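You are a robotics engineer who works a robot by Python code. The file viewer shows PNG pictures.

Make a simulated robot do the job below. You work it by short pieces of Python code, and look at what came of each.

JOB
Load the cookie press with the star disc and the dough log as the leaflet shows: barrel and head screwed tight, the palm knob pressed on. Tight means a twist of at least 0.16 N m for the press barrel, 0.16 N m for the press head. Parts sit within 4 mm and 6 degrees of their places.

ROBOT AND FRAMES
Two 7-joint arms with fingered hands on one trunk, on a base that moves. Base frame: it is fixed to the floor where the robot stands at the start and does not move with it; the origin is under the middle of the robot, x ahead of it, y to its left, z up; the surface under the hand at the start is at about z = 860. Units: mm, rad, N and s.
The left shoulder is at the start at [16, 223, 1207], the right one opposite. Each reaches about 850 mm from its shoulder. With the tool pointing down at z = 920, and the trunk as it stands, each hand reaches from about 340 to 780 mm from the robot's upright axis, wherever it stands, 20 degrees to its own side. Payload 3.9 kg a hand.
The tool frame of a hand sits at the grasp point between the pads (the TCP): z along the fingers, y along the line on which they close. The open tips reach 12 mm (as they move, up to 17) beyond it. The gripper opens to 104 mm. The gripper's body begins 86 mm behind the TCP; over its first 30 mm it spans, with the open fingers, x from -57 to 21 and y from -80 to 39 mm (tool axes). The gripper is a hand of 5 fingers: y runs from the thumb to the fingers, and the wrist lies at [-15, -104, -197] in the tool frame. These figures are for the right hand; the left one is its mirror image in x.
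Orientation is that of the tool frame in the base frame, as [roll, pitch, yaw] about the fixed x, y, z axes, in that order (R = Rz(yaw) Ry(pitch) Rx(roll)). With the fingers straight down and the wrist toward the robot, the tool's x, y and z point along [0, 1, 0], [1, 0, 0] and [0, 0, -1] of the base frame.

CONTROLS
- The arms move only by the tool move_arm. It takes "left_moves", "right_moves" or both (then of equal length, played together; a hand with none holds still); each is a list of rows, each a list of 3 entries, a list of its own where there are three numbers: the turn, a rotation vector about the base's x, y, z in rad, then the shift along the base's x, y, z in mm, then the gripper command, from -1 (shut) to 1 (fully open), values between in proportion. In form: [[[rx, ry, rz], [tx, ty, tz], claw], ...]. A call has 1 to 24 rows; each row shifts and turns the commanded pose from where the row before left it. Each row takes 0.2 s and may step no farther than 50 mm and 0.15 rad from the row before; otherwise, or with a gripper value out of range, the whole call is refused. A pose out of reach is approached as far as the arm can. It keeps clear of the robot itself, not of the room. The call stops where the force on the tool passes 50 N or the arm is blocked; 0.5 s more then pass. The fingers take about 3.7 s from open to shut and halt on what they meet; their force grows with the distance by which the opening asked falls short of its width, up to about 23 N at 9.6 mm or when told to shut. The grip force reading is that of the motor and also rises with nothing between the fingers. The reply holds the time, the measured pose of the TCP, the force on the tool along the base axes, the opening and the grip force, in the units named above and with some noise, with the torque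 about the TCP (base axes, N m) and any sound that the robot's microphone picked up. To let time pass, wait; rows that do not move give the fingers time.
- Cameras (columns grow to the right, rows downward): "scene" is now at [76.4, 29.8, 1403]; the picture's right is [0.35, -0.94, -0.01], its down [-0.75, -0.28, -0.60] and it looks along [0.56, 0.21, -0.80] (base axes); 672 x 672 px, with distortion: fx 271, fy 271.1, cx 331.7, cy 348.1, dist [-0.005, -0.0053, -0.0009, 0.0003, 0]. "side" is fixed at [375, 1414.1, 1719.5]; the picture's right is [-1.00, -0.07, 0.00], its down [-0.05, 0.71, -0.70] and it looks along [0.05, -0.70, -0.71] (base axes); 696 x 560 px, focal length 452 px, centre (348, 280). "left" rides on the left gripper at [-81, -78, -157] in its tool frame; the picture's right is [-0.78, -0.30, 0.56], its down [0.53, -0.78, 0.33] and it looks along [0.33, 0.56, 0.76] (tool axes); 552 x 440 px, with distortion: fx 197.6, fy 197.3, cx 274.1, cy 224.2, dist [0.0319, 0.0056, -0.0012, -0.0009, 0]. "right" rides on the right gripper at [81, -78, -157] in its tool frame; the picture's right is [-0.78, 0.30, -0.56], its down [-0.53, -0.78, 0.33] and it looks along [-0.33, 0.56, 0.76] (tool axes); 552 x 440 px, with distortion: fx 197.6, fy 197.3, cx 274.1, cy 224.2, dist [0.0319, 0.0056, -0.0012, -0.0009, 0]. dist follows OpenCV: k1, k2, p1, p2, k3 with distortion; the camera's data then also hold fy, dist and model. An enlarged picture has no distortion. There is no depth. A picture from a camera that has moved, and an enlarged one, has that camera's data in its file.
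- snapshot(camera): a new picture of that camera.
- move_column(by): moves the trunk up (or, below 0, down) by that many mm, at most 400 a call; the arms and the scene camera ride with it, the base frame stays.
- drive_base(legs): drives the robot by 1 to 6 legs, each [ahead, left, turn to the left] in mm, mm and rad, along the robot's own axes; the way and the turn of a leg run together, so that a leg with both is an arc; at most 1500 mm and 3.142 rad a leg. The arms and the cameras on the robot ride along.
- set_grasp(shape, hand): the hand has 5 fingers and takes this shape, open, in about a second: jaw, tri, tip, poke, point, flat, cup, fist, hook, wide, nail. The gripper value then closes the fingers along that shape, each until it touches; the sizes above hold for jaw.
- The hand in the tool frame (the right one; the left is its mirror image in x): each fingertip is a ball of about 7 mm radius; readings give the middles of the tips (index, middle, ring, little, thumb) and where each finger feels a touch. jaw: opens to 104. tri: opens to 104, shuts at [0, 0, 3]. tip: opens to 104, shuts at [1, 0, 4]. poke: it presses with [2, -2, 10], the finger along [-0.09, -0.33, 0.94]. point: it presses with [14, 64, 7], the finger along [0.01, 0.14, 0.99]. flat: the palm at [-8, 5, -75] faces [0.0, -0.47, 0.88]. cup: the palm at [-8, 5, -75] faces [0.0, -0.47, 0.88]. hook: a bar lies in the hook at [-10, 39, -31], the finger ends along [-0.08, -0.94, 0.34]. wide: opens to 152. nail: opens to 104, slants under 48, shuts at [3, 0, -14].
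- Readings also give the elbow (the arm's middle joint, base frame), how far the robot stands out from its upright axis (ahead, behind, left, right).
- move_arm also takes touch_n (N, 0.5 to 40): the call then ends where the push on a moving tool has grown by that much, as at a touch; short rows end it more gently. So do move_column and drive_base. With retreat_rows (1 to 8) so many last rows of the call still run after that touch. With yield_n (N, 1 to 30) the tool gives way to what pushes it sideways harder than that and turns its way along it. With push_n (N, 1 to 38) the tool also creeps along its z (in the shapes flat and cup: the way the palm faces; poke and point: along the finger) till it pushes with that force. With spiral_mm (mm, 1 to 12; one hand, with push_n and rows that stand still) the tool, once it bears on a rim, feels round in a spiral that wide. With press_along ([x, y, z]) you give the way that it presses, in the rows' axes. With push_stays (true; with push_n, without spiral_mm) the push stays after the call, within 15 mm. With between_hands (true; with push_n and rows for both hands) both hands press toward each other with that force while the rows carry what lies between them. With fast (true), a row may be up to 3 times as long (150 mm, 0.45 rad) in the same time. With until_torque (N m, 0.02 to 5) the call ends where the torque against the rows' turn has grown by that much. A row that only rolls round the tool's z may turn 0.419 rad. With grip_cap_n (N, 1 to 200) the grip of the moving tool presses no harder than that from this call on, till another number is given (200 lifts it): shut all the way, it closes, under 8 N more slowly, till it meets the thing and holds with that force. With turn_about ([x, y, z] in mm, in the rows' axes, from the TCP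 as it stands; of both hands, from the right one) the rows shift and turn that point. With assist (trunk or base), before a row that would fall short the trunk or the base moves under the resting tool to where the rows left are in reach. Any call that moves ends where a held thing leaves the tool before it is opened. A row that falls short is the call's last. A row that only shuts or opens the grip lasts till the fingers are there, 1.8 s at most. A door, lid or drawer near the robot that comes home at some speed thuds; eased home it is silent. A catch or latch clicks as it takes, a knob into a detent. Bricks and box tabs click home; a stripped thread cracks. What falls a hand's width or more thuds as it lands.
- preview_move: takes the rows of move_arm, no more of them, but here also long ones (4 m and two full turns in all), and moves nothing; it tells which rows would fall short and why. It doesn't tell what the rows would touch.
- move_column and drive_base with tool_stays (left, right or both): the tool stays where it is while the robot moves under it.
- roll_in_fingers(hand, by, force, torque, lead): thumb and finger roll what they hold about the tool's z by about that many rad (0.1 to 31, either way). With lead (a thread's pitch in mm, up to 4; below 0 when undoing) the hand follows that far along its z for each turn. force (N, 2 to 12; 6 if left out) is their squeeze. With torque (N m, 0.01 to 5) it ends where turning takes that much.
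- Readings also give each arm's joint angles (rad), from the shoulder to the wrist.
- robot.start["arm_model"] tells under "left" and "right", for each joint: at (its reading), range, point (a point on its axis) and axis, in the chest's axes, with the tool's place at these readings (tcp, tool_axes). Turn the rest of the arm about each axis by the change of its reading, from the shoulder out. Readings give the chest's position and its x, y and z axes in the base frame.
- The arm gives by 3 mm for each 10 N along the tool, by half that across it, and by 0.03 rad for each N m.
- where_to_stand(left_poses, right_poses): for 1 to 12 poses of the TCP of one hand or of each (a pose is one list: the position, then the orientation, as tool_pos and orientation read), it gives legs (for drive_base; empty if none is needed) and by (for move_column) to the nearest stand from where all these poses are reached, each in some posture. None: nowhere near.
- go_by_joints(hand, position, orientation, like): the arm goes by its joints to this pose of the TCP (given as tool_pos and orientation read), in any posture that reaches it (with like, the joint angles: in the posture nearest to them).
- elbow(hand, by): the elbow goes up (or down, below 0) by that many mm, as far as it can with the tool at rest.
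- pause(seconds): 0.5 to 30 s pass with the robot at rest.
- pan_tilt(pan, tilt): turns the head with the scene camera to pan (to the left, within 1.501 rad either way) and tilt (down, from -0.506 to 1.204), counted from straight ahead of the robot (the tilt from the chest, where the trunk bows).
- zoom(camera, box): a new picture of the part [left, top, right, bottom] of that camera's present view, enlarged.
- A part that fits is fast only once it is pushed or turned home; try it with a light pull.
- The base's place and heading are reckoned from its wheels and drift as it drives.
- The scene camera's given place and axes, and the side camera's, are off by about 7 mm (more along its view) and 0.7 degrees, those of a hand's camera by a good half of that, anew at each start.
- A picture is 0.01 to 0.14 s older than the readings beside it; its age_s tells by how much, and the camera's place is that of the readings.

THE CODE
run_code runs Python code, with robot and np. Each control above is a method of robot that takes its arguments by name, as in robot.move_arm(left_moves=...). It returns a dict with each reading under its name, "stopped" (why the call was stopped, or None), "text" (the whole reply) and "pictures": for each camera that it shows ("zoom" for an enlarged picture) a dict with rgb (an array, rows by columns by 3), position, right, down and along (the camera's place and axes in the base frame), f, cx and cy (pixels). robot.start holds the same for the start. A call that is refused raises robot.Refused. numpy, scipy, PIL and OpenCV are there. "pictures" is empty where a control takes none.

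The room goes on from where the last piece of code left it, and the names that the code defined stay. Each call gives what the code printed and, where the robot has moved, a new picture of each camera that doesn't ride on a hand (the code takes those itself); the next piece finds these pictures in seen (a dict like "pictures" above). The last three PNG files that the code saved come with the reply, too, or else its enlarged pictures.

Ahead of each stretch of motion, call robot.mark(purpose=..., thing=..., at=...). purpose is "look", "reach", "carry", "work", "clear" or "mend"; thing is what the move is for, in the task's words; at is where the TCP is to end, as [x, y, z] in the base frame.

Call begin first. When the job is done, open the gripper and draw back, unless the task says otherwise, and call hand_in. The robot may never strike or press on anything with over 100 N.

Request:
begin()

```text
The code runs in /workdir/runs/start0.
t: 0.0
left_tool_pos: [409.0, 265.0, 1132.4]
left_orientation: [-3.141, 0.003, 1.57]
left_wrist_force: [0.5, -0.2, 0.0]
left_ft_torque: [-0.02, -0.01, 0.02]
left_gripper_width: 103.8
left_finger_force: 0.1
left_shape: jaw
left_fingertips: [[-6.3, 59.0, 3.8], [11.5, 58.6, 4.5], [27.7, 60.6, 0.2], [43.6, 56.2, -19.3], [0.2, -58.8, 2.8]]
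left_joint angles: [1.197, 1.019, -0.606, 2.213, 1.187, -1.845, 0.89]
left_elbow: [189.3, 496.4, 1154.5]
right_tool_pos: [587.5, -141.4, 1147.5]
right_orientation: [-3.138, 0.003, 1.57]
right_wrist_force: [-0.2, -0.5, 1.2]
right_ft_torque: [0.02, 0.0, -0.02]
right_gripper_width: 103.6
right_finger_force: 0.1
right_shape: jaw
right_fingertips: [[6.2, 57.6, 2.5], [-10.5, 59.5, 4.2], [-27.8, 59.2, 0.1], [-42.3, 57.0, -18.9], [-0.2, -59.3, 1.8]]
right_joint angles: [1.173, -0.03, -0.169, 1.492, 0.063, -1.997, 0.188]
right_elbow: [321.3, -208.8, 1094.1]
trunk travel left (down, up): [-321.0, 70.0]
robot x, y, heading: [-2.1, 0.7, 0.008]
stands out: [664.0, 354.0, 576.0, 278.0]
chest position: [-22.8, 1.1, 1206.8]
chest axes: [[0.9998, 0.0, -0.0207], [0.0, 1.0, -0.0013], [0.0207, 0.0013, 0.9998]]
head pan, tilt: [0.358, 0.909]
at 0 s; pictures: scene, side
```

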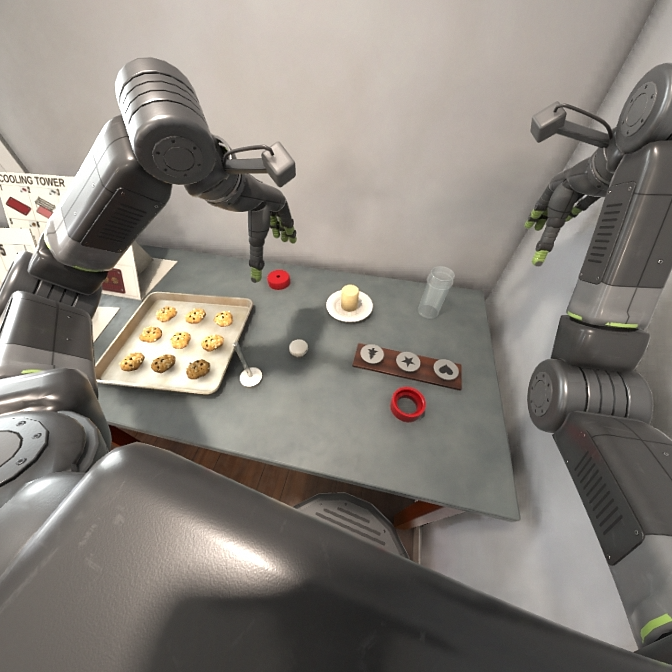

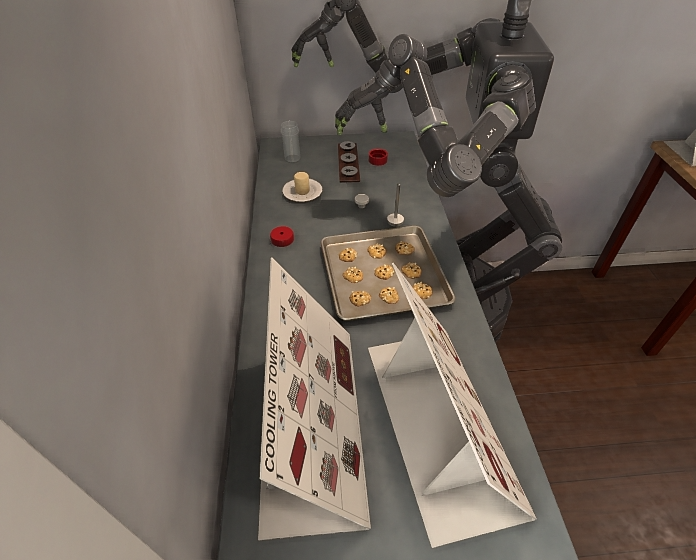

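```python
from PIL import Image
import json
print(robot.start.keys())
print(robot.start['arm_model'])
def save(p,name):
    Image.fromarray(np.asarray(p['rgb']).astype(np.uint8)).save(name)
r=robot.snapshot(camera='left'); save(r['pictures']['left'],'l.png')
print({k:v for k,v in r['pictures']['left'].items() if k!='rgb'})
r=robot.snapshot(camera='right'); save(r['pictures']['right'],'r.png')
r=robot.zoom(camera='scene',box=[220,230,480,490]); save(r['pictures']['zoom'],'z.png')
print({k:v for k,v in r['pictures']['zoom'].items() if k!='rgb'})
```

```text
dict_keys(['stopped', 'text', 't', 'left_tool_pos', 'left_orientation', 'left_wrist_force', 'left_ft_torque', 'left_gripper_width', 'left_finger_force', 'left_shape', 'left_fingertips', 'left_joint angles', 'left_elbow', 'right_tool_pos', 'right_orientation', 'right_wrist_force', 'right_ft_torque', 'right_gripper_width', 'right_finger_force', 'right_shape', 'right_fingertips', 'right_joint angles', 'right_elbow', 'trunk travel left (down, up)', 'robot x, y, heading', 'stands out', 'chest position', 'chest axes', 'head pan, tilt', 'pictures', 'arm_model'])
{'left': {'at': [1.19799, 1.01892, -0.60545, 2.21325, 1.18665, -1.84394, 0.89099], 'range': [[-1.15192, 2.96706], [-0.40143, 2.56563], [-2.56563, 2.56563], [0.03491, 2.51327], [-2.86234, 2.86234], [-2.00713, 2.00713], [-3.00197, 3.00197]], 'point': [[38.2, 152.0, 0.8], [38.2, 221.5, 0.9], [86.2, 305.2, -17.7], [213.2, 494.6, -49.3], [259.8, 432.1, 11.4], [323.1, 277.9, 131.9], [357.1, 277.9, 88.6]], 'axis': [[0.0, -1.0, -0.0013], [0.3629, -0.0012, 0.9318], [-0.4885, -0.8518, 0.1891], [0.4459, -0.43, -0.785], [-0.3078, 0.7498, -0.5856], [-0.6121, -0.6273, -0.4815], [-0.6184, 0.0001, 0.7859]], 'slides': [False, False, False, False, False, False, False], 'tcp': [431.6, 262.9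, -63.2], 'tool_axes': [[0.0014, 1.0, 0.001], [0.9998, -0.0014, 0.0209], [0.0209, 0.0009, -0.9998]]}, 'right': {'at': [1.17321, -0.02932, -0.17, 1.49173, 0.06283, -1.99666, 0.18902], 'range': [[-1.15192, 2.96706], [-0.40143, 2.56563], [-2.56563, 2.56563], [0.03491, 2.51327], [-2.86234, 2.86234], [-2.00713, 2.00713], [-3.00197, 3.00197]], 'point': [[38.2, -155.1, 0.4], [38.2, -224.6, 0.3], [128.8, -221.7, -37.6], [347.8, -211.5, -107.8], [408.9, -194.7, -31.9], [500.9, -159.8, 148.6], [534.9, -159.8, 105.4]], 'axis': [[0.0, -1.0, -0.0013], [-0.3858, 0.0012, -0.9226], [0.9222, 0.0298, -0.3856], [0.0919, -0.9854, 0.1436], [0.4474, 0.1697, 0.8781], [0.1475, -0.9824, 0.1147], [0.6185, 0.0011, -0.7858]], 'slides': [False, False, False, False, False, False, False], 'tcp': [609.5, -144.5, -46.4], 'tool_axes': [[0.0001, 1.0, 0.0015], [0.9998, -0.0001, 0.0211], [0.0211, 0.0015, -0.9998]]}}
{'position': array([ 330.3,  184.8, 1289. ]), 'right': array([-0.2979, -0.7765, -0.5552]), 'down': array([-0.7767,  0.5353, -0.332 ]), 'along': array([ 0.5551,  0.3324, -0.7626]), 'f': 197.6, 'cx': 274.1, 'cy': 224.2, 'fy': 197.3, 'dist': array([ 0.0319,  0.0056, -0.0012, -0.0009,  0.    ]), 'model': 'radial', 'age_s': 0.044}
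{'position': array([  76.4,   29.8, 1403. ]), 'right': array([ 0.3503, -0.9366, -0.006 ]), 'down': array([-0.7516, -0.2772, -0.5985]), 'along': array([ 0.5589,  0.2142, -0.8011]), 'f': 696.9, 'cx': 288.5, 'cy': 304.4, 'age_s': 0.034}
at 0 s; pictures: l.png, r.png, z.png
```

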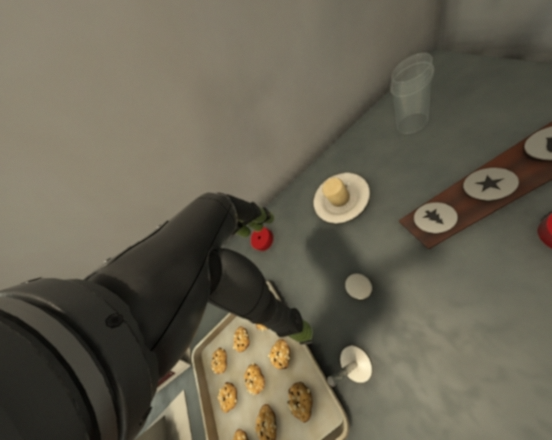

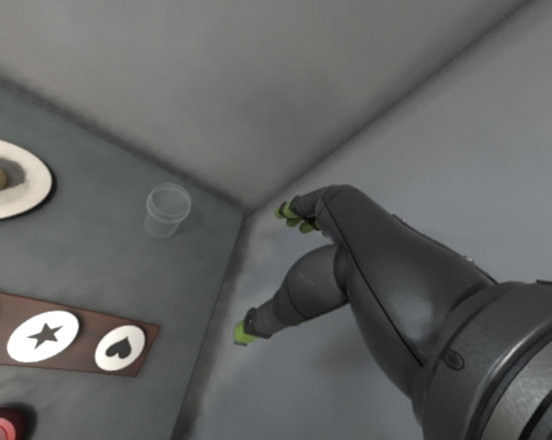

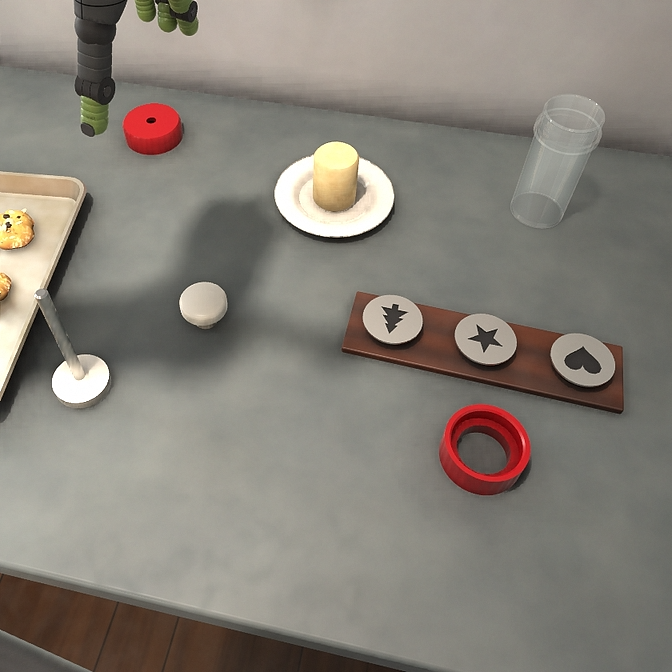

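```python
r=robot.zoom(camera='side',box=[330,250,600,530]); save(r['pictures']['zoom'],'z1.png'); Zs=r['pictures']['zoom']
print({k:v for k,v in r['pictures']['zoom'].items() if k!='rgb'}, Zs['rgb'].shape)
r=robot.zoom(camera='scene',box=[0,160,200,360]); save(r['pictures']['zoom'],'z2.png')
```

```text
{'position': array([ 375. , 1414.1, 1719.5]), 'right': array([-0.9976, -0.0693,  0.    ]), 'down': array([-0.0495,  0.713 , -0.6994]), 'along': array([ 0.0485, -0.6977, -0.7147]), 'f': 903.9, 'cx': 114.0, 'cy': 60.0, 'age_s': 0.119} (560, 696, 3)
at 0 s; pictures: z1.png, z2.png
```

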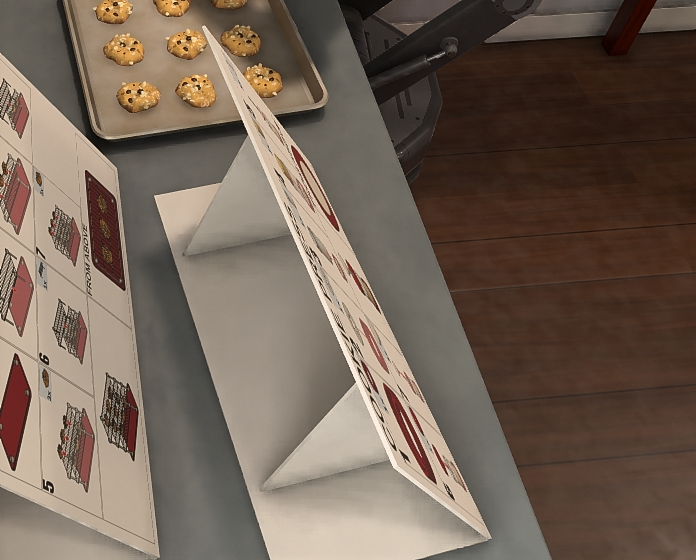

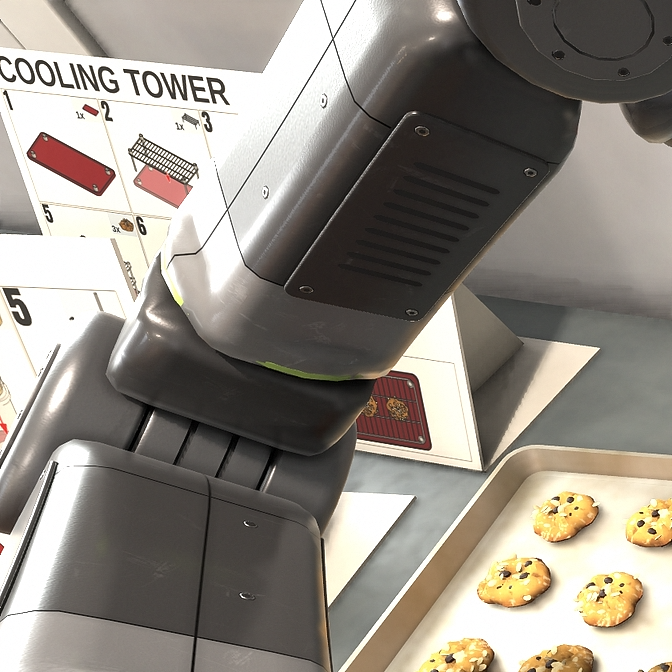

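```python
import cv2
def ray(p,u,v):
    if 'dist' in p and p.get('dist') is not None:
        K=np.array([[p['f'],0,p['cx']],[0,p.get('fy',p['f']),p['cy']],[0,0,1]],float)
        xy=cv2.undistortPoints(np.array([[[u,v]]],float),K,np.array(p['dist'],float))[0,0]
    else:
        xy=np.array([(u-p['cx'])/p['f'],(v-p['cy'])/p.get('fy',p['f'])])
    d=np.array(p['right'])*xy[0]+np.array(p['down'])*xy[1]+np.array(p['along'])
    return np.array(p['position'],float),d/np.linalg.norm(d)
def hit(p,u,v,z):
    o,d=ray(p,u,v); return o+d*(z-o[2])/d[2]
def proj(p,X):
    X=np.atleast_2d(np.array(X,float))-np.array(p['position'])
    c=np.stack([X@np.array(p['right']),X@np.array(p['down']),X@np.array(p['along'])],1)
    K=np.array([[p['f'],0,p['cx']],[0,p.get('fy',p['f']),p['cy']],[0,0,1]],float)
    d=np.array(p['dist'],float) if p.get('dist') is not None else np.zeros(5)
    uv,_=cv2.projectPoints(c,np.zeros(3),np.zeros(3),K,d)
    return uv[:,0,:]
def tri(obs):
    A=np.zeros((3,3));b=np.zeros(3)
    for p,u,v in obs:
        o,d=ray(p,u,v);M=np.eye(3)-np.outer(d,d);A+=M;b+=M@o
    X=np.linalg.solve(A,b)
    res=[np.linalg.norm(np.cross(X-ray(p,u,v)[0],ray(p,u,v)[1])) for p,u,v in obs]
    return X,res
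def zoom(cam,box):
    return robot.zoom(camera=cam,box=[float(b) for b in box])['pictures']['zoom']
# corners in Zs: TL(395,468) TR(204,27) BR(311,165) BL(490,540)
cs=np.array([[395,468],[204,27],[311,165],[490,540]],float)
n=(cs-[Zs['cx'],Zs['cy']])/Zs['f']
W,H=1400,900
Hm=cv2.getPerspectiveTransform(np.float32([[0,0],[W,0],[W,H],[0,H]]),np.float32(n))
acc=np.zeros((H,W,3));wt=np.zeros((H,W,1))
for (cx,cy) in [(425,300),(445,360),(470,420),(490,480)]:
  for k in range(2):
    z=zoom('side',[cx-58,cy-46,cx+58,cy+46])
    K=np.array([[z['f'],0,z['cx']],[0,z['f'],z['cy']],[0,0,1]])
    im=cv2.warpPerspective(z['rgb'].astype(np.float32),K@Hm,(W,H),flags=cv2.WARP_INVERSE_MAP|cv2.INTER_CUBIC)
    m=cv2.warpPerspective(np.ones(z['rgb'].shape[:2],np.float32),K@Hm,(W,H),flags=cv2.WARP_INVERSE_MAP|cv2.INTER_LINEAR)>0.999
    acc+=im*m[...,None];wt+=m[...,None]
print(z['f'])
Image.fromarray(np.clip(acc/np.maximum(wt,1)*1.2,0,255).astype(np.uint8)).save('leaf.png')
```

```text
2711.8
at 0 s; pictures: leaf.png
```

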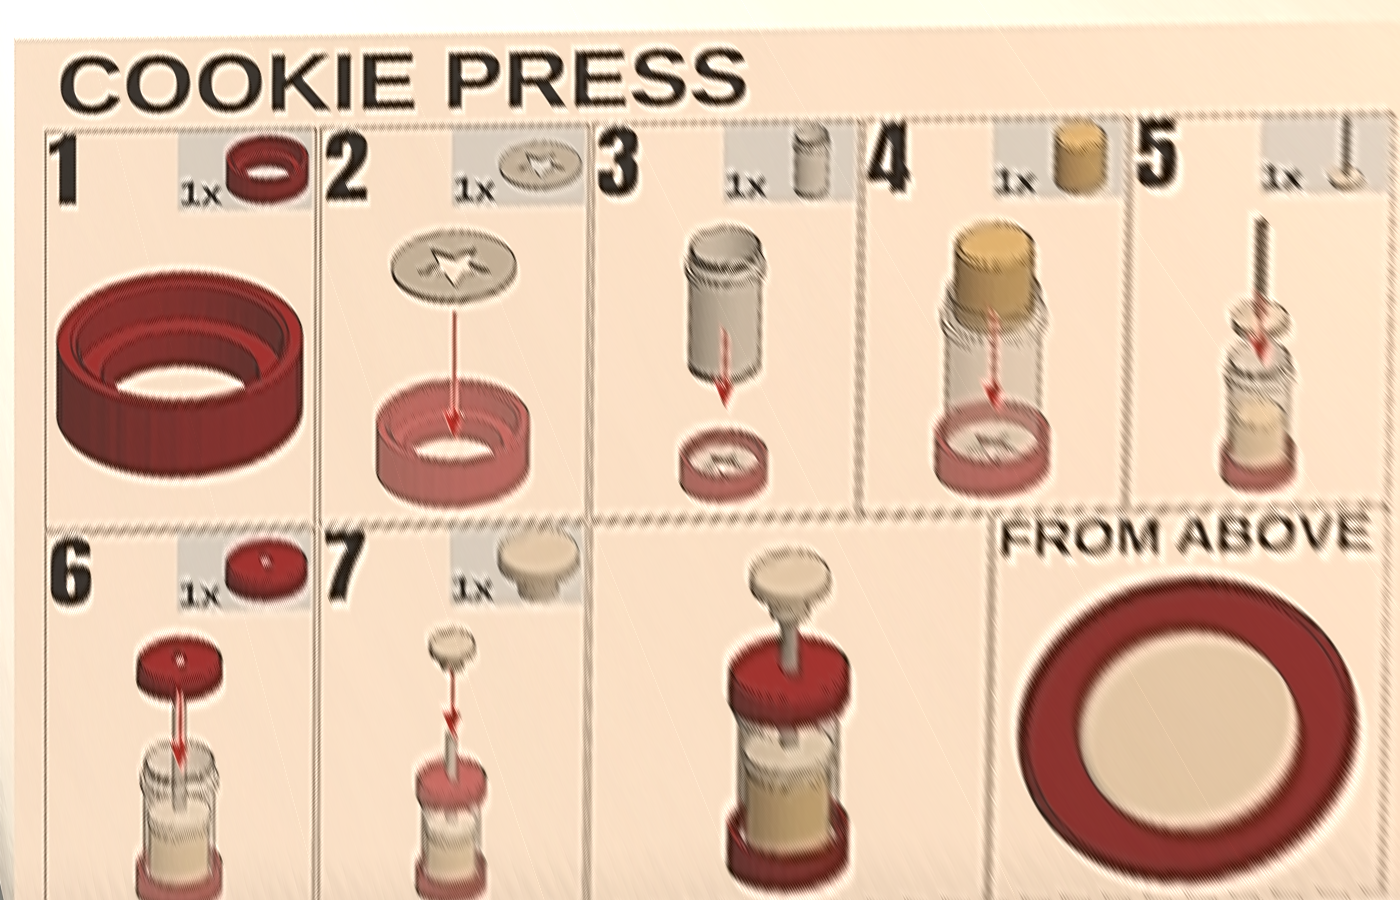

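```python
S=np.array([[1.2,0,-100],[0,1.3,-50],[0,0,1]])
acc=np.zeros((H,W,3));wt=np.zeros((H,W,1))
for (cx,cy) in [(425,300),(445,360),(470,420),(490,480),(500,510)]:
    z=zoom('side',[cx-58,cy-46,cx+58,cy+46])
    K=np.array([[z['f'],0,z['cx']],[0,z['f'],z['cy']],[0,0,1]])
    im=cv2.warpPerspective(z['rgb'].astype(np.float32),K@Hm@S,(W,H),flags=cv2.WARP_INVERSE_MAP|cv2.INTER_CUBIC)
    m=cv2.warpPerspective(np.ones(z['rgb'].shape[:2],np.float32),K@Hm@S,(W,H),flags=cv2.WARP_INVERSE_MAP|cv2.INTER_LINEAR)>0.999
    acc+=im*m[...,None];wt+=m[...,None]
Image.fromarray(np.clip(acc/np.maximum(wt,1)*1.2,0,255).astype(np.uint8)).resize((900,580)).save('leaf.png')
sc={'ring':(408,404),'star':(407,361),'barrel':(436,292),'dough':(350,300),'plunger':(246,366),'head':(279,279),'knob':(298,349)}
sd={'ring':(378,157),'star':(349,158),'barrel':(291,141),'dough':(302,185),'plunger':(397,204),'head':(282,236),'knob':(362,201)}
ZC={k:zoom('scene',[u-40,v-40,u+40,v+40]) for k,(u,v) in sc.items()}
ZS={k:zoom('side',[u-40,v-32,u+40,v+32]) for k,(u,v) in sd.items()}
for k in sc:
    save(ZC[k],f'c_{k}.jpg'); save(ZS[k],f's_{k}.jpg')
print(ZC['ring']['f'],ZS['ring']['f'])
def mosaic(ims,name,cols=2):
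    h=max(i.shape[0] for i in ims);w=max(i.shape[1] for i in ims)
    rows=(len(ims)+cols-1)//cols
    M=np.zeros((rows*h,cols*w,3),np.uint8)
    for j,i in enumerate(ims): M[(j//cols)*h:(j//cols)*h+i.shape[0],(j%cols)*w:(j%cols)*w+i.shape[1]]=i
    Image.fromarray(M).save(name)
mosaic([ZC[k]['rgb'] for k in ['ring','star','barrel','dough']],'m1.png')
mosaic([ZS[k]['rgb'] for k in ['ring','star','barrel','dough']],'m2.png')
```

```text
2268.0 3932.1
at 0 s; pictures: leaf.png, m1.png, m2.png
```

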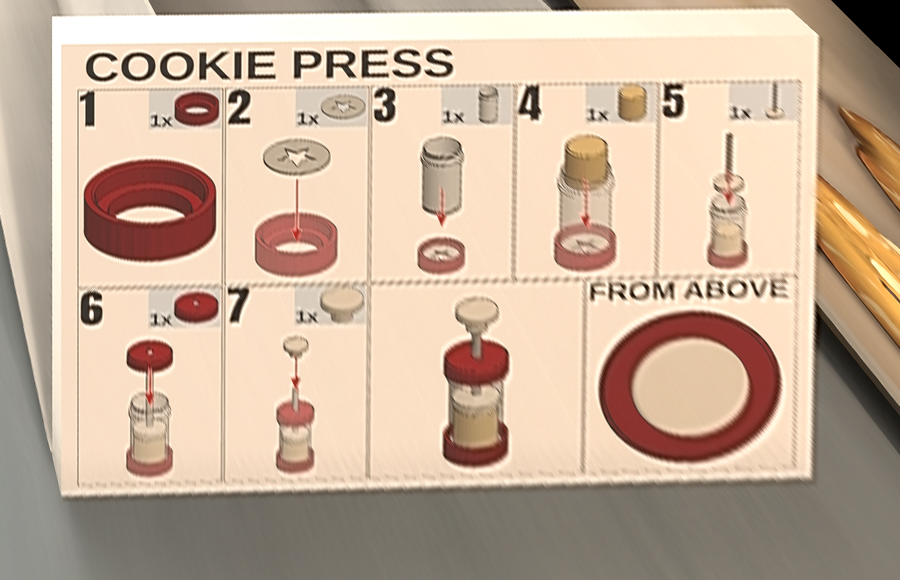

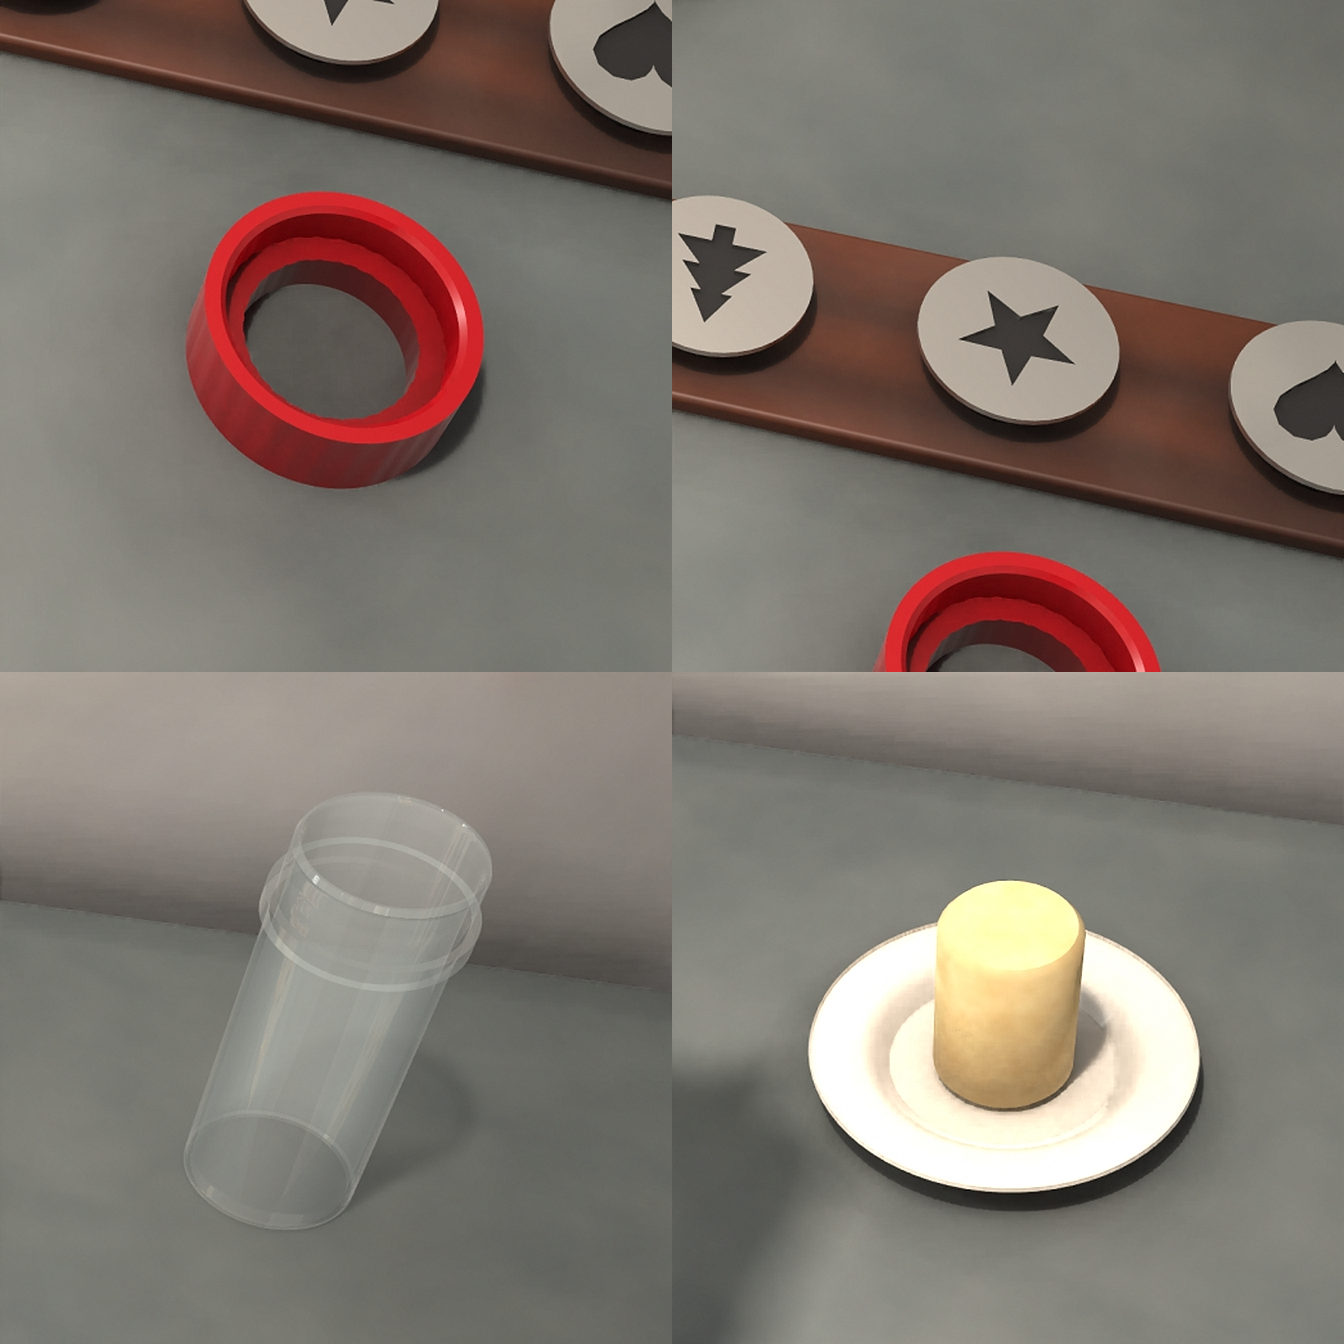

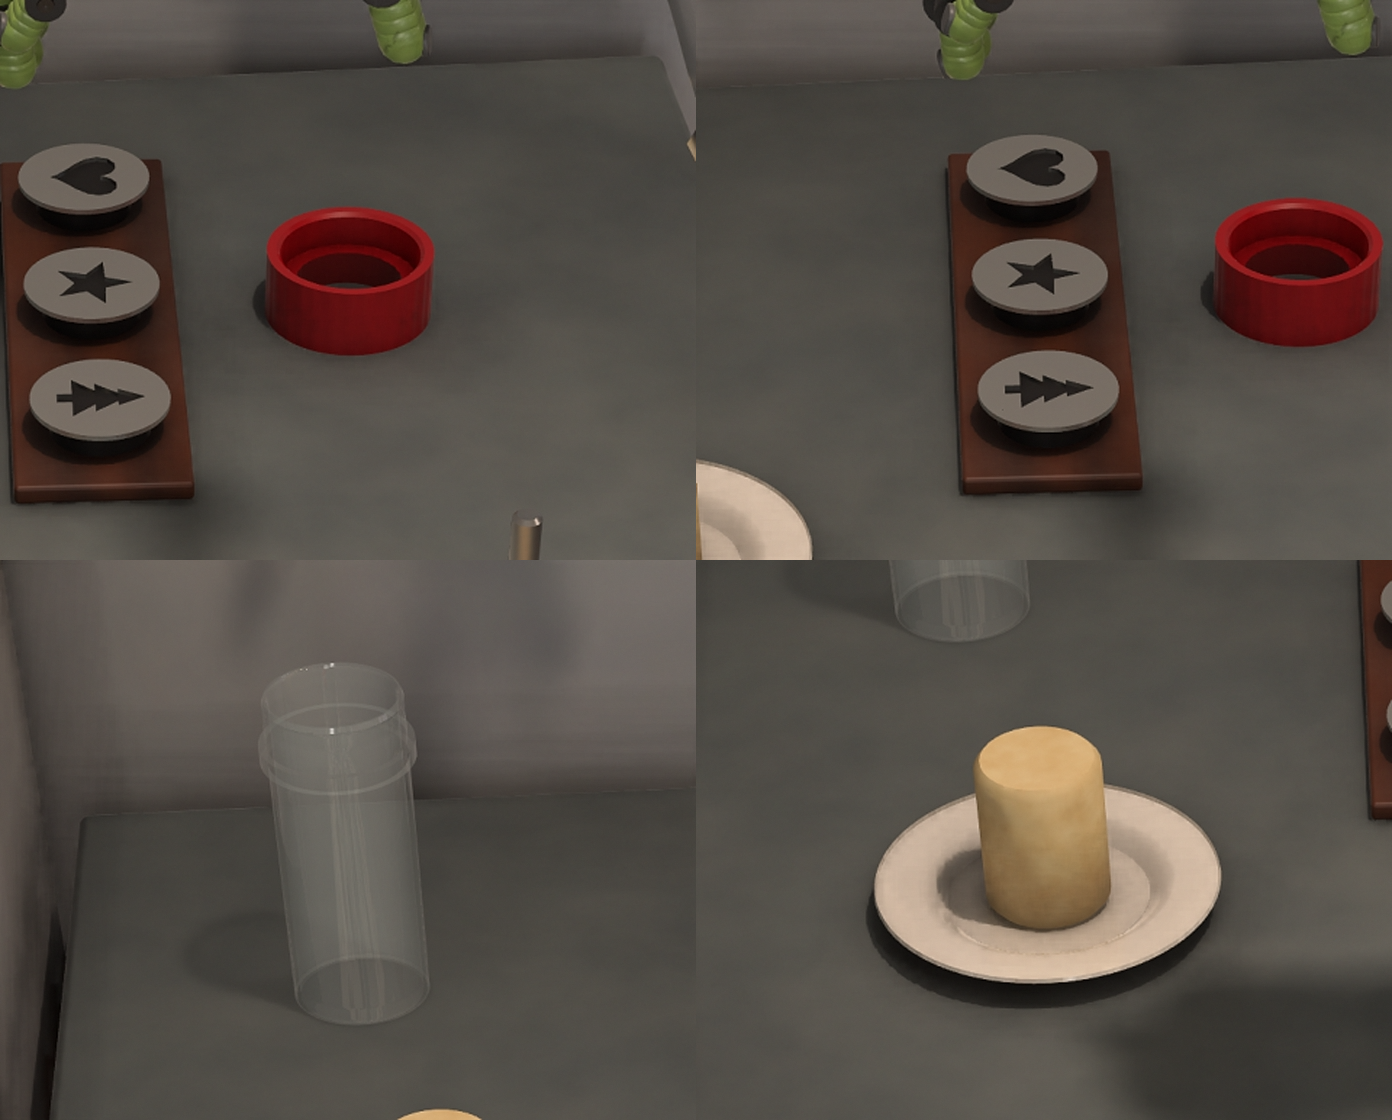

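```python
mosaic([ZC[k]['rgb'] for k in ['plunger','head','knob']],'m1.png')
mosaic([ZS[k]['rgb'] for k in ['plunger','head','knob']],'m2.png')
```

```text
at 0 s; pictures: m1.png, m2.png
```

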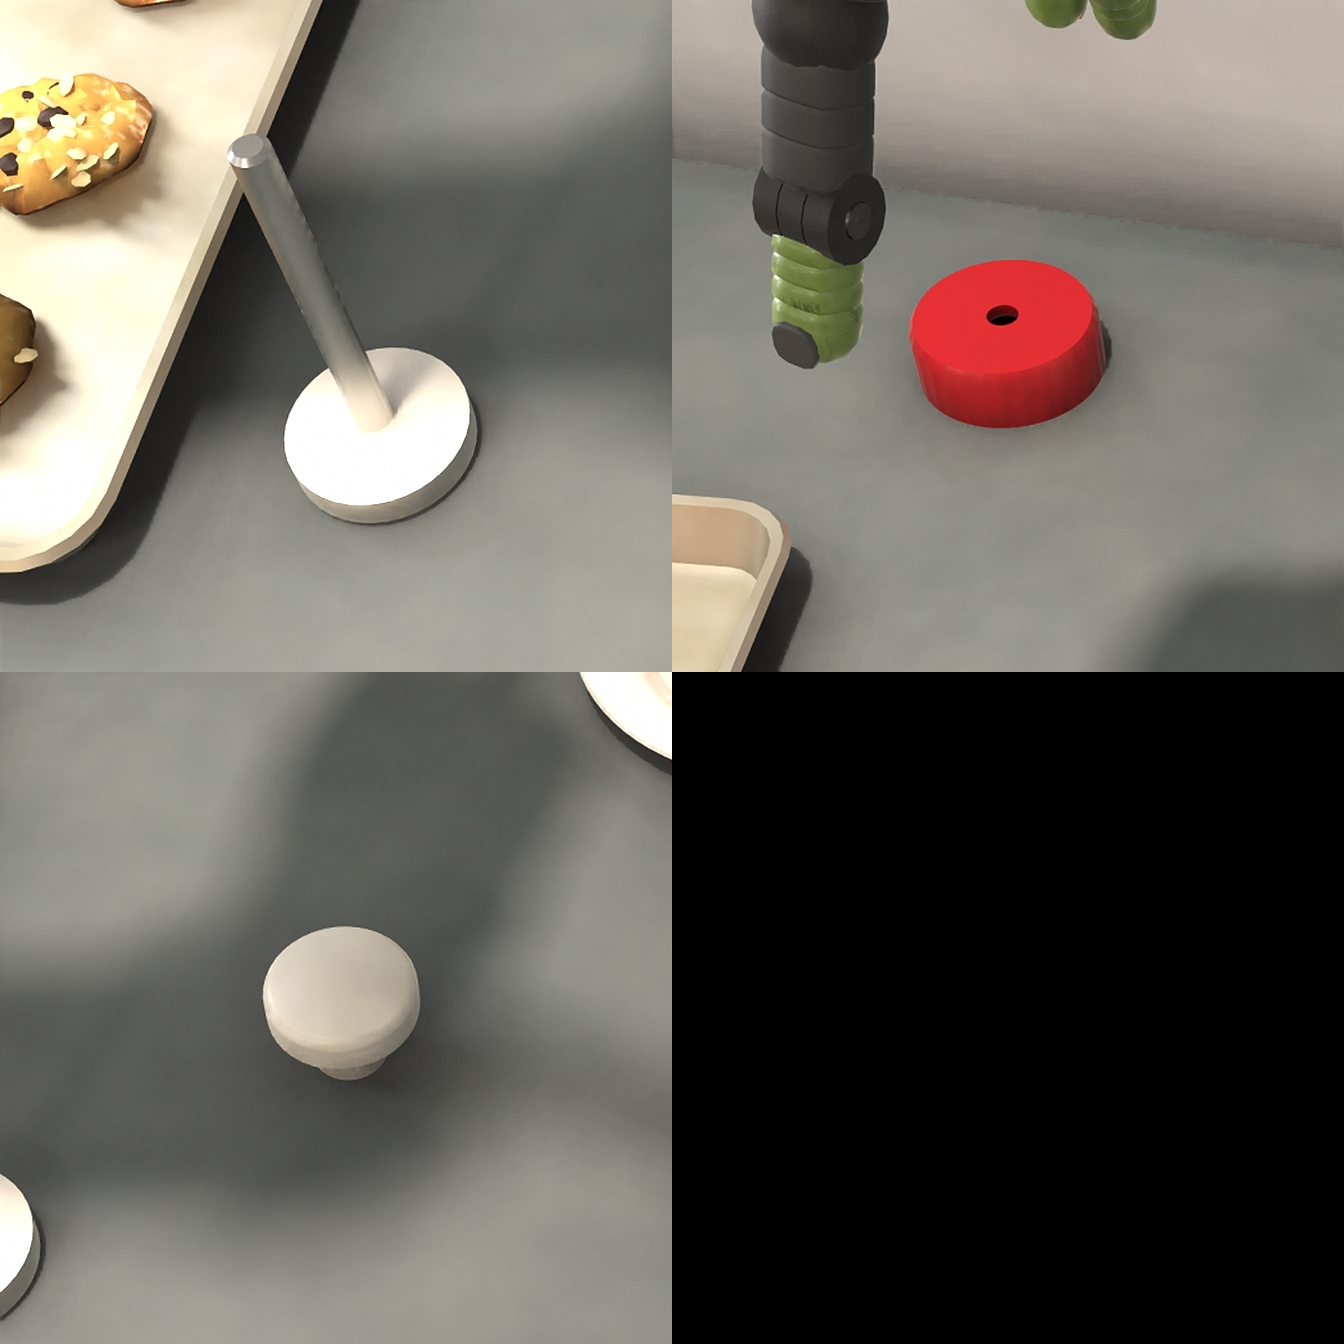

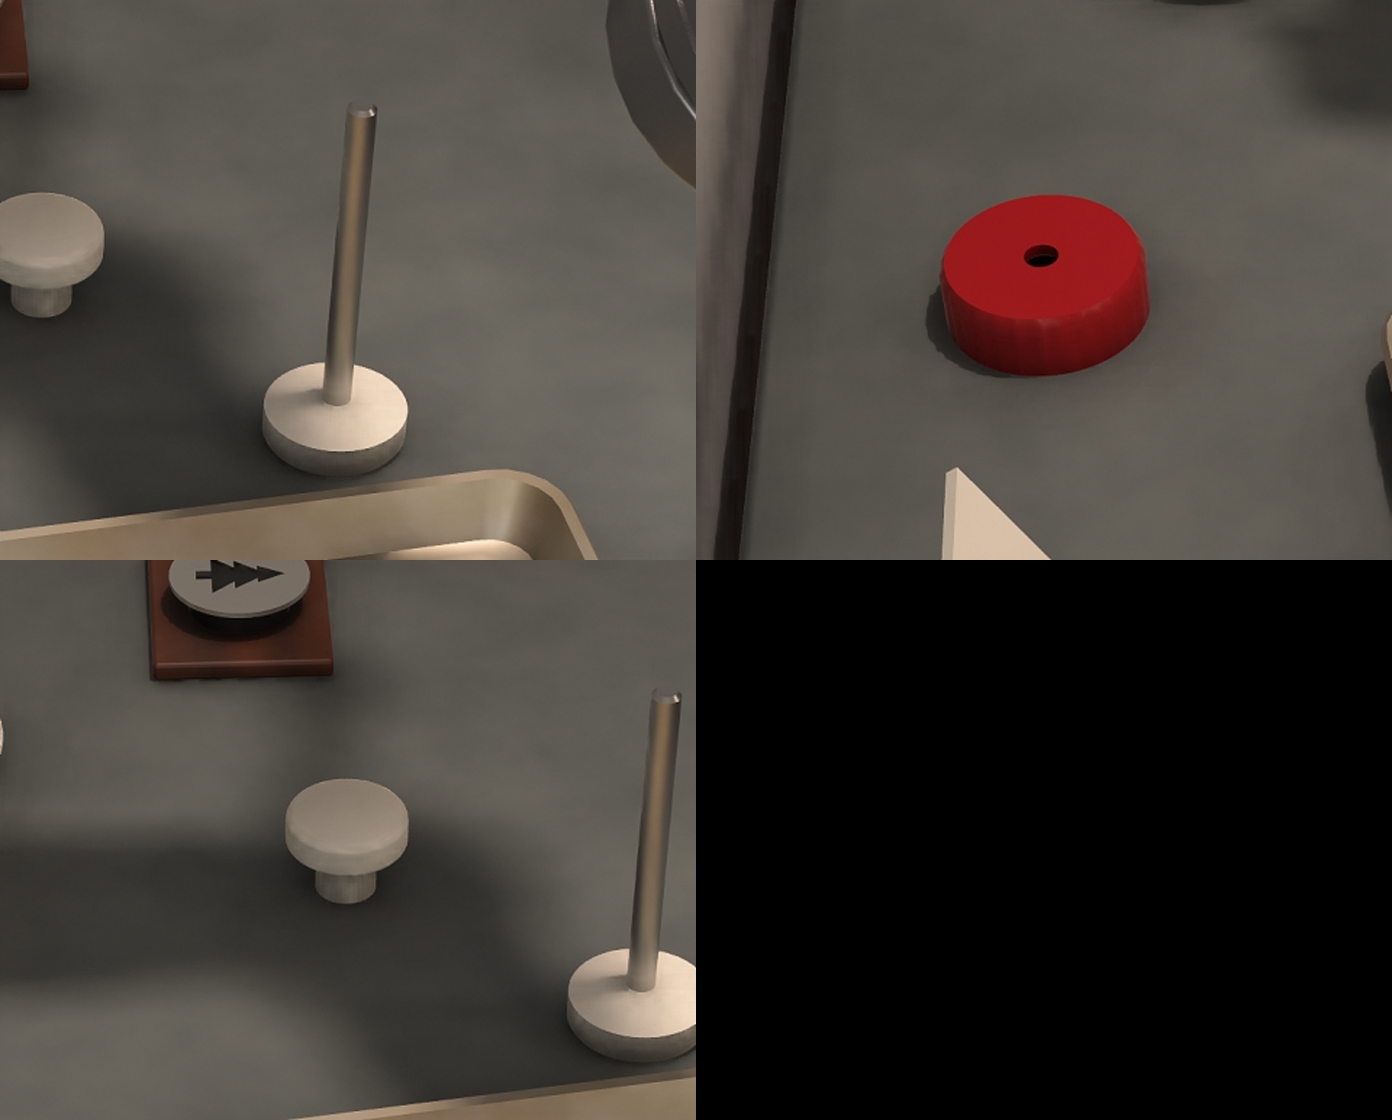

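```python
pc={'ring':(343,317),'star':(346,339),'barrel':(392,183),'barrelb':(270,497),'dough':(338,253),'plunger':(248,148),'plb':(377,427),'head':(330,315),'knob':(341,310)}
ps={'ring':(350,250),'star':(343,275),'barrel':(332,138),'barrelb':(362,430),'dough':(342,198),'plunger':(362,108),'plb':(335,407),'head':(345,255),'knob':(347,254)}
for k in pc:
    kk={'barrelb':'barrel','plb':'plunger'}.get(k,k)
    X,res=tri([(ZC[kk],*pc[k]),(ZS[kk],*ps[k])]); print(k,X.round(1),np.round(res,1))
lc={'star':(490,184),'barrel':(412,94),'dough':(340,196),'plunger':(348,370),'head':(261,238),'knob':(358,286)}
ZL={k:zoom('left',[u-55,v-44,u+55,v+44]) for k,(u,v) in lc.items()}
rc={'star':(76,338),'barrel':(167,210)}
ZR={k:zoom('right',[u-75,v-60,u+75,v+60]) for k,(u,v) in rc.items()}
mosaic([ZL[k]['rgb'] for k in ZL],'m1.png',cols=2)
mosaic([ZR[k]['rgb'] for k in ZR],'m2.png',cols=2)
```

```text
ring [365.7 -31.7 885.5] [2.8 2.8]
star [470.9 -11.4 877.9] [2.3 2.3]
barrel [676.9 -32.6 982.8] [1.9 1.9]
barrelb [676.4 -33.  853.9] [1.6 1.6]
dough [609.8 179.7 920.7] [0.7 0.7]
plunger [307.8 316.2 993.6] [0.4 0.4]
plb [307.  316.1 870.9] [0. 0.]
head [637.9 415.7 878.3] [0.9 0.9]
knob [413.  243.3 889.6] [0.1 0.1]
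at 0 s; pictures: m1.png, m2.png
```

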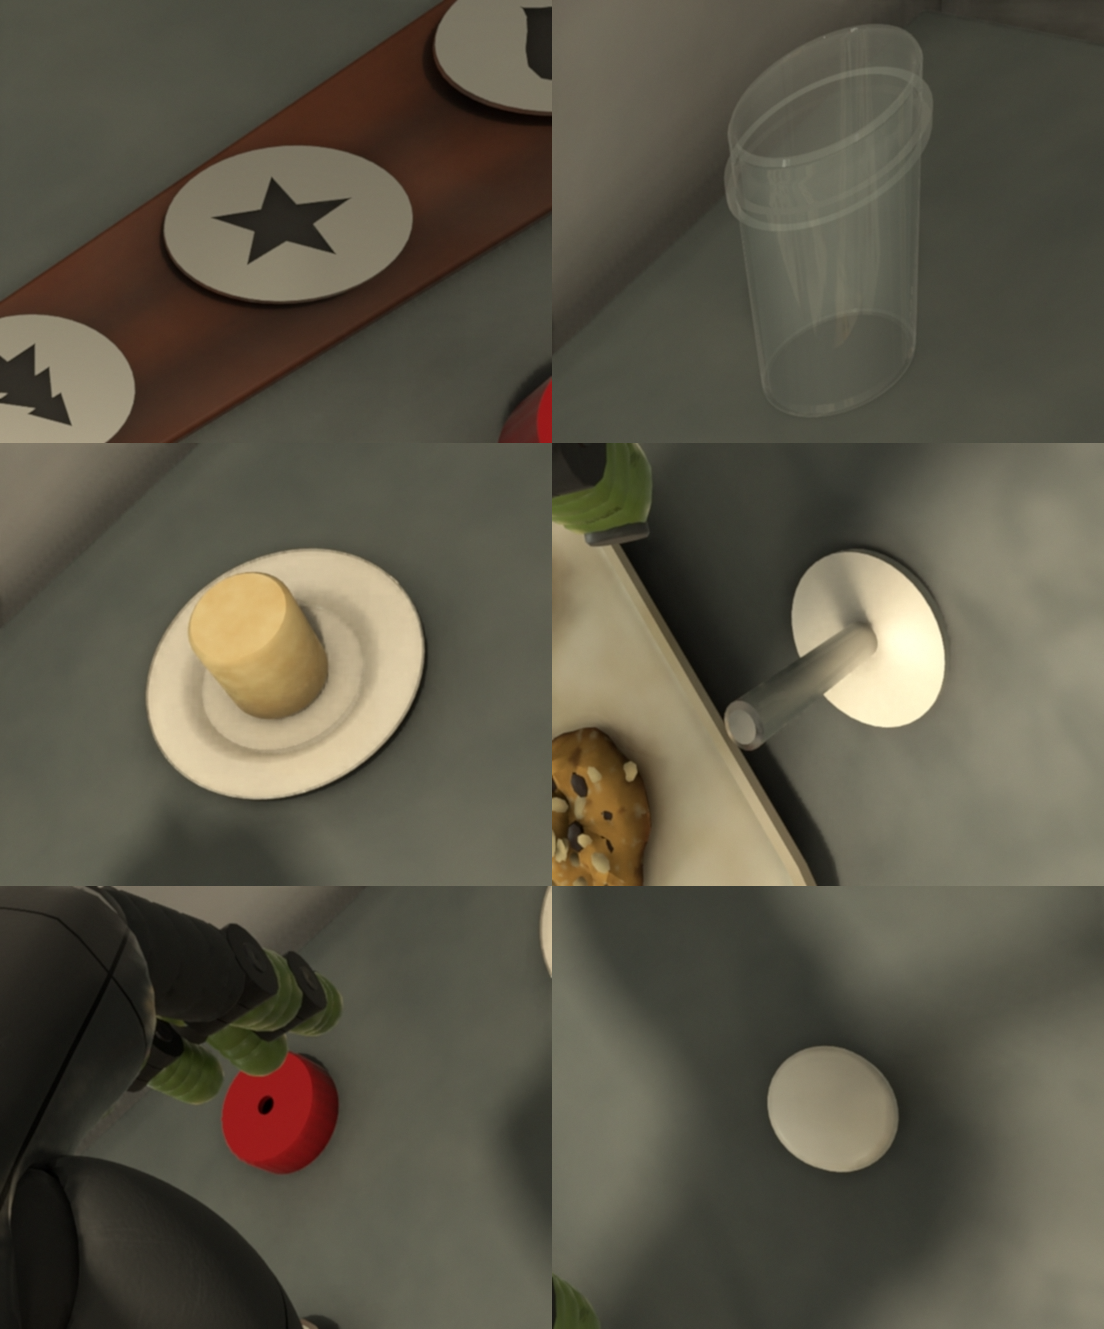

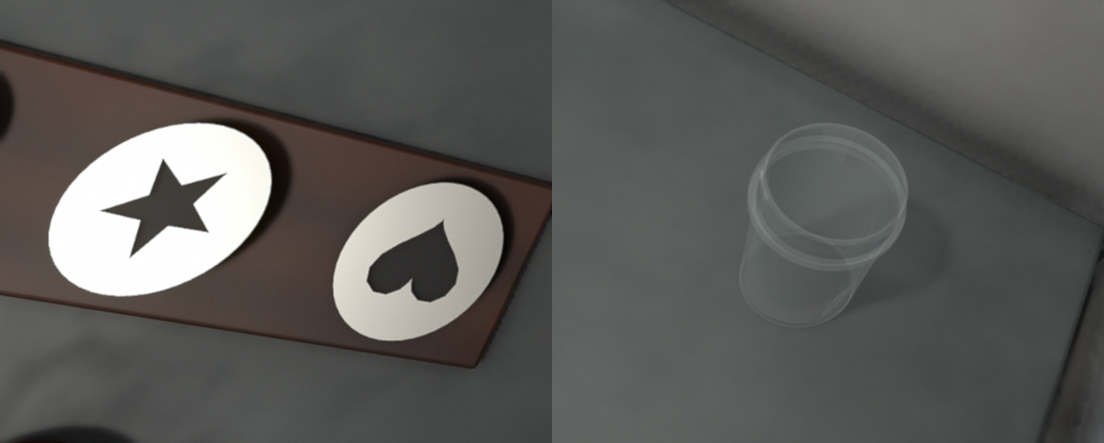

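```python
from scipy.optimize import least_squares
from scipy.spatial.transform import Rotation as Rot
from scipy.ndimage import map_coordinates, gaussian_filter
def circ_ls(P,r=None):
    P=np.array(P)[:,:2]
    A=np.c_[2*P,np.ones(len(P))];s=np.linalg.lstsq(A,(P**2).sum(1),rcond=None)[0]
    c=s[:2];rr=np.sqrt(s[2]+c@c)
    if r is None:
        o=least_squares(lambda x:np.linalg.norm(P-x[:2],axis=1)-x[2],[*c,rr],loss='cauchy',f_scale=0.15); return o.x[:2],o.x[2],o.fun
    o=least_squares(lambda x:np.linalg.norm(P-x[:2],axis=1)-r,c,loss='cauchy',f_scale=0.15); return o.x,r,o.fun
def cpts(c,r,z,a):
    return np.stack([c[0]+r*np.cos(a),c[1]+r*np.sin(a),np.full(len(a),float(z))],1)
def fitc(p,pts,z,win=(5,3,2),r0=None,c0=None,arc=None,fixr=False):
    if c0 is None:
        c,r,_=circ_ls([hit(p,u,v,z) for u,v in pts],r0 if fixr else None)
    else: c,r=np.array(c0[:2],float),r0
    im=gaussian_filter(p['rgb'].astype(float),(0.8,0.8,0))
    a=np.linspace(0,2*np.pi,120,endpoint=False) if arc is None else np.concatenate([np.radians(np.linspace(x,y,max(5,int((y-x)/3)))) for x,y in arc])
    for w in win:
        uv=proj(p,cpts(c,r,z,a));t=proj(p,cpts(c,r,z,a+1e-3))-uv;t/=np.linalg.norm(t,axis=1)[:,None];nn=np.stack([t[:,1],-t[:,0]],1)
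        s=np.arange(-w-0.5,w+0.51,0.25)
        Q=uv[:,None,:]+s[None,:,None]*nn[:,None,:]
        V=np.stack([map_coordinates(im[...,ch],[Q[...,1],Q[...,0]],order=3,mode='nearest') for ch in range(3)],-1)
        G=np.linalg.norm(V[:,4:]-V[:,:-4],axis=-1);j=G.argmax(1)
        E=uv+s[2:-2][j][:,None]*nn
        ok=(j>0)&(j<G.shape[1]-1)&(E[:,0]>1)&(E[:,1]>1)&(E[:,0]<im.shape[1]-2)&(E[:,1]<im.shape[0]-2)
        E=E[ok]
        c,r,f=circ_ls([hit(p,u,v,z) for u,v in E],r0 if fixr else None)
    inl=np.abs(f)<0.5
    return dict(c=np.array([*c,z]),r=r,E=E[inl],uv=proj(p,[*c,z])[0],rms=np.sqrt(np.mean(f[inl]**2)),n=int(inl.sum()),p=p)
def draw(p,fits=(),circles=(),pts=()):
    im=np.ascontiguousarray(p['rgb']).copy()
    for f in fits:
        for u,v in f['E']: cv2.circle(im,(int(round(u)),int(round(v))),1,(0,255,255),-1)
        cv2.drawMarker(im,tuple(int(round(x)) for x in f['uv']),(0,0,255),cv2.MARKER_CROSS,8)
    for c,r in circles:
        uv=proj(p,cpts(c,r,c[2],np.linspace(0,2*np.pi,60)))
        for u,v in uv:
            if abs(u)<5000 and abs(v)<5000: cv2.circle(im,(int(round(u)),int(round(v))),1,(0,255,0),-1)
    for X in pts:
        u,v=proj(p,X)[0]
        if abs(u)<5000 and abs(v)<5000: cv2.drawMarker(im,(int(round(u)),int(round(v))),(255,0,255),cv2.MARKER_CROSS,10)
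    return im
F={}
F['star','scene']=fitc(ZC['star'],[(246,325),(333,257),(447,352),(360,420)],880)
F['star','side']=fitc(ZS['star'],[(276,277),(343,239),(411,274),(345,311)],880)
F['star','left']=fitc(ZL['star'],[(164,228),(296,146),(412,218),(280,302)],880)
F['star','right']=fitc(ZR['star'],[(49,238),(200,123),(271,180),(120,296)],880)
F['ring','scene']=fitc(ZC['ring'],[(203,298),(325,192),(484,335),(365,443)],888)
F['ring','side']=fitc(ZS['ring'],[(266,252),(350,207),(434,248),(352,294)],888)
F['head','scene']=fitc(ZC['head'],[(241,322),(342,260),(421,308),(322,371)],882)
F['head','side']=fitc(ZS['head'],[(249,262),(355,195),(441,248),(335,318)],882)
F['hole','scene']=fitc(ZC['head'],[(314,316),(331,305),(346,314),(329,325)],882,win=(2,2))
F['hole','side']=fitc(ZS['head'],[(327,257),(346,244),(363,254),(344,267)],882,win=(2,2))
F['hole','left']=fitc(ZL['head'],[(258,221),(267,210),(274,217),(264,229)],882,win=(2,2))
F['pl','scene']=fitc(ZC['plunger'],[(285,438),(396,348),(470,412),(358,505)],873)
F['pl','side']=fitc(ZS['plunger'],[(263,408),(370,368),(408,408),(335,451)],873)
F['pl','left']=fitc(ZL['plunger'],[(240,170),(297,108),(393,215),(337,284)],873)
F['btop','scene']=fitc(ZC['barrel'],[(293,165),(375,120),(492,198),(408,247)],986,win=(3,2,2))
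F['btop','side']=fitc(ZS['barrel'],[(261,143),(338,102),(404,133),(330,175)],986,win=(3,2,2))
F['btop','left']=fitc(ZL['barrel'],[(176,133),(320,24),(371,60),(225,168)],986,win=(3,2,2))
F['btop','right']=fitc(ZR['barrel'],[(207,175),(272,123),(356,192),(292,246)],986,win=(3,2,2))
F['bbot','scene']=fitc(ZC['barrel'],[(183,488),(255,437),(356,508),(283,558)],857,win=(3,2,2))
F['bbot','side']=fitc(ZS['barrel'],[(295,433),(365,396),(430,426),(358,465)],857,win=(3,2,2))
F['bbot','left']=fitc(ZL['barrel'],[(209,382),(312,311),(364,346),(258,418)],857,win=(3,2,2))
F['plate','scene']=fitc(ZC['dough'],[(136,378),(528,378),(335,520),(220,270)],870)
F['plate','side']=fitc(ZS['dough'],[(178,326),(526,315),(345,424),(250,243)],870)
F['plate','left']=fitc(ZL['dough'],[(146,255),(310,105),(425,205),(260,357)],870)
for k,f in F.items(): print(k,f['c'].round(1),round(f['r'],2),round(f['rms'],2),f['n'])
ks=list(F)
mosaic([cv2.resize(draw(F[k]['p'],[F[k]]),None,fx=.6,fy=.6,interpolation=cv2.INTER_AREA) for k in ks[:12]],'m1.png',cols=4)
mosaic([cv2.resize(draw(F[k]['p'],[F[k]]),None,fx=.6,fy=.6,interpolation=cv2.INTER_AREA) for k in ks[12:]],'m2.png',cols=4)
```

```text
('star', 'scene') [467.4 -10.3 880. ] 27.39 0.06 120
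('star', 'side') [472.4 -11.9 880. ] 27.68 0.12 120
('star', 'left') [457.2  -2.4 880. ] 27.19 0.06 120
('star', 'right') [459.5   1.7 880. ] 28.08 0.04 120
('ring', 'scene') [362.3 -30.2 888. ] 33.83 0.06 120
('ring', 'side') [368.  -31.1 888. ] 34.16 0.13 120
('head', 'scene') [635.3 413.2 882. ] 31.75 0.14 115
('head', 'side') [636.  421.3 882. ] 32.07 0.1 117
('hole', 'scene') [635.3 413.2 882. ] 5.65 0.05 120
('hole', 'side') [636.  421.2 882. ] 5.7 0.05 120
('hole', 'left') [618.5 419.2 882. ] 5.25 0.07 120
('pl', 'scene') [306.9 315.5 873. ] 24.76 0.06 115
('pl', 'side') [307.1 318.1 873. ] 24.97 0.09 118
('pl', 'left') [295.1 318.4 873. ] 24.66 0.06 117
('btop', 'scene') [670.  -31.2 986. ] 28.48 0.19 90
('btop', 'side') [675.7 -30.2 986. ] 29.89 0.24 59
('btop', 'left') [656.1 -18.6 986. ] 27.71 0.2 104
('btop', 'right') [666.7 -19.4 986. ] 28.75 0.21 97
('bbot', 'scene') [671.  -31.5 857. ] 27.89 0.12 112
('bbot', 'side') [676.6 -30.  857. ] 27.01 0.25 68
('bbot', 'left') [656.9 -19.8 857. ] 26.67 0.22 98
('plate', 'scene') [607.1 178.9 870. ] 64.98 0.16 109
('plate', 'side') [610.3 182.9 870. ] 64.98 0.18 88
('plate', 'left') [592.7 186.9 870. ] 64.03 0.15 103
at 0 s; pictures: m1.png, m2.png
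```

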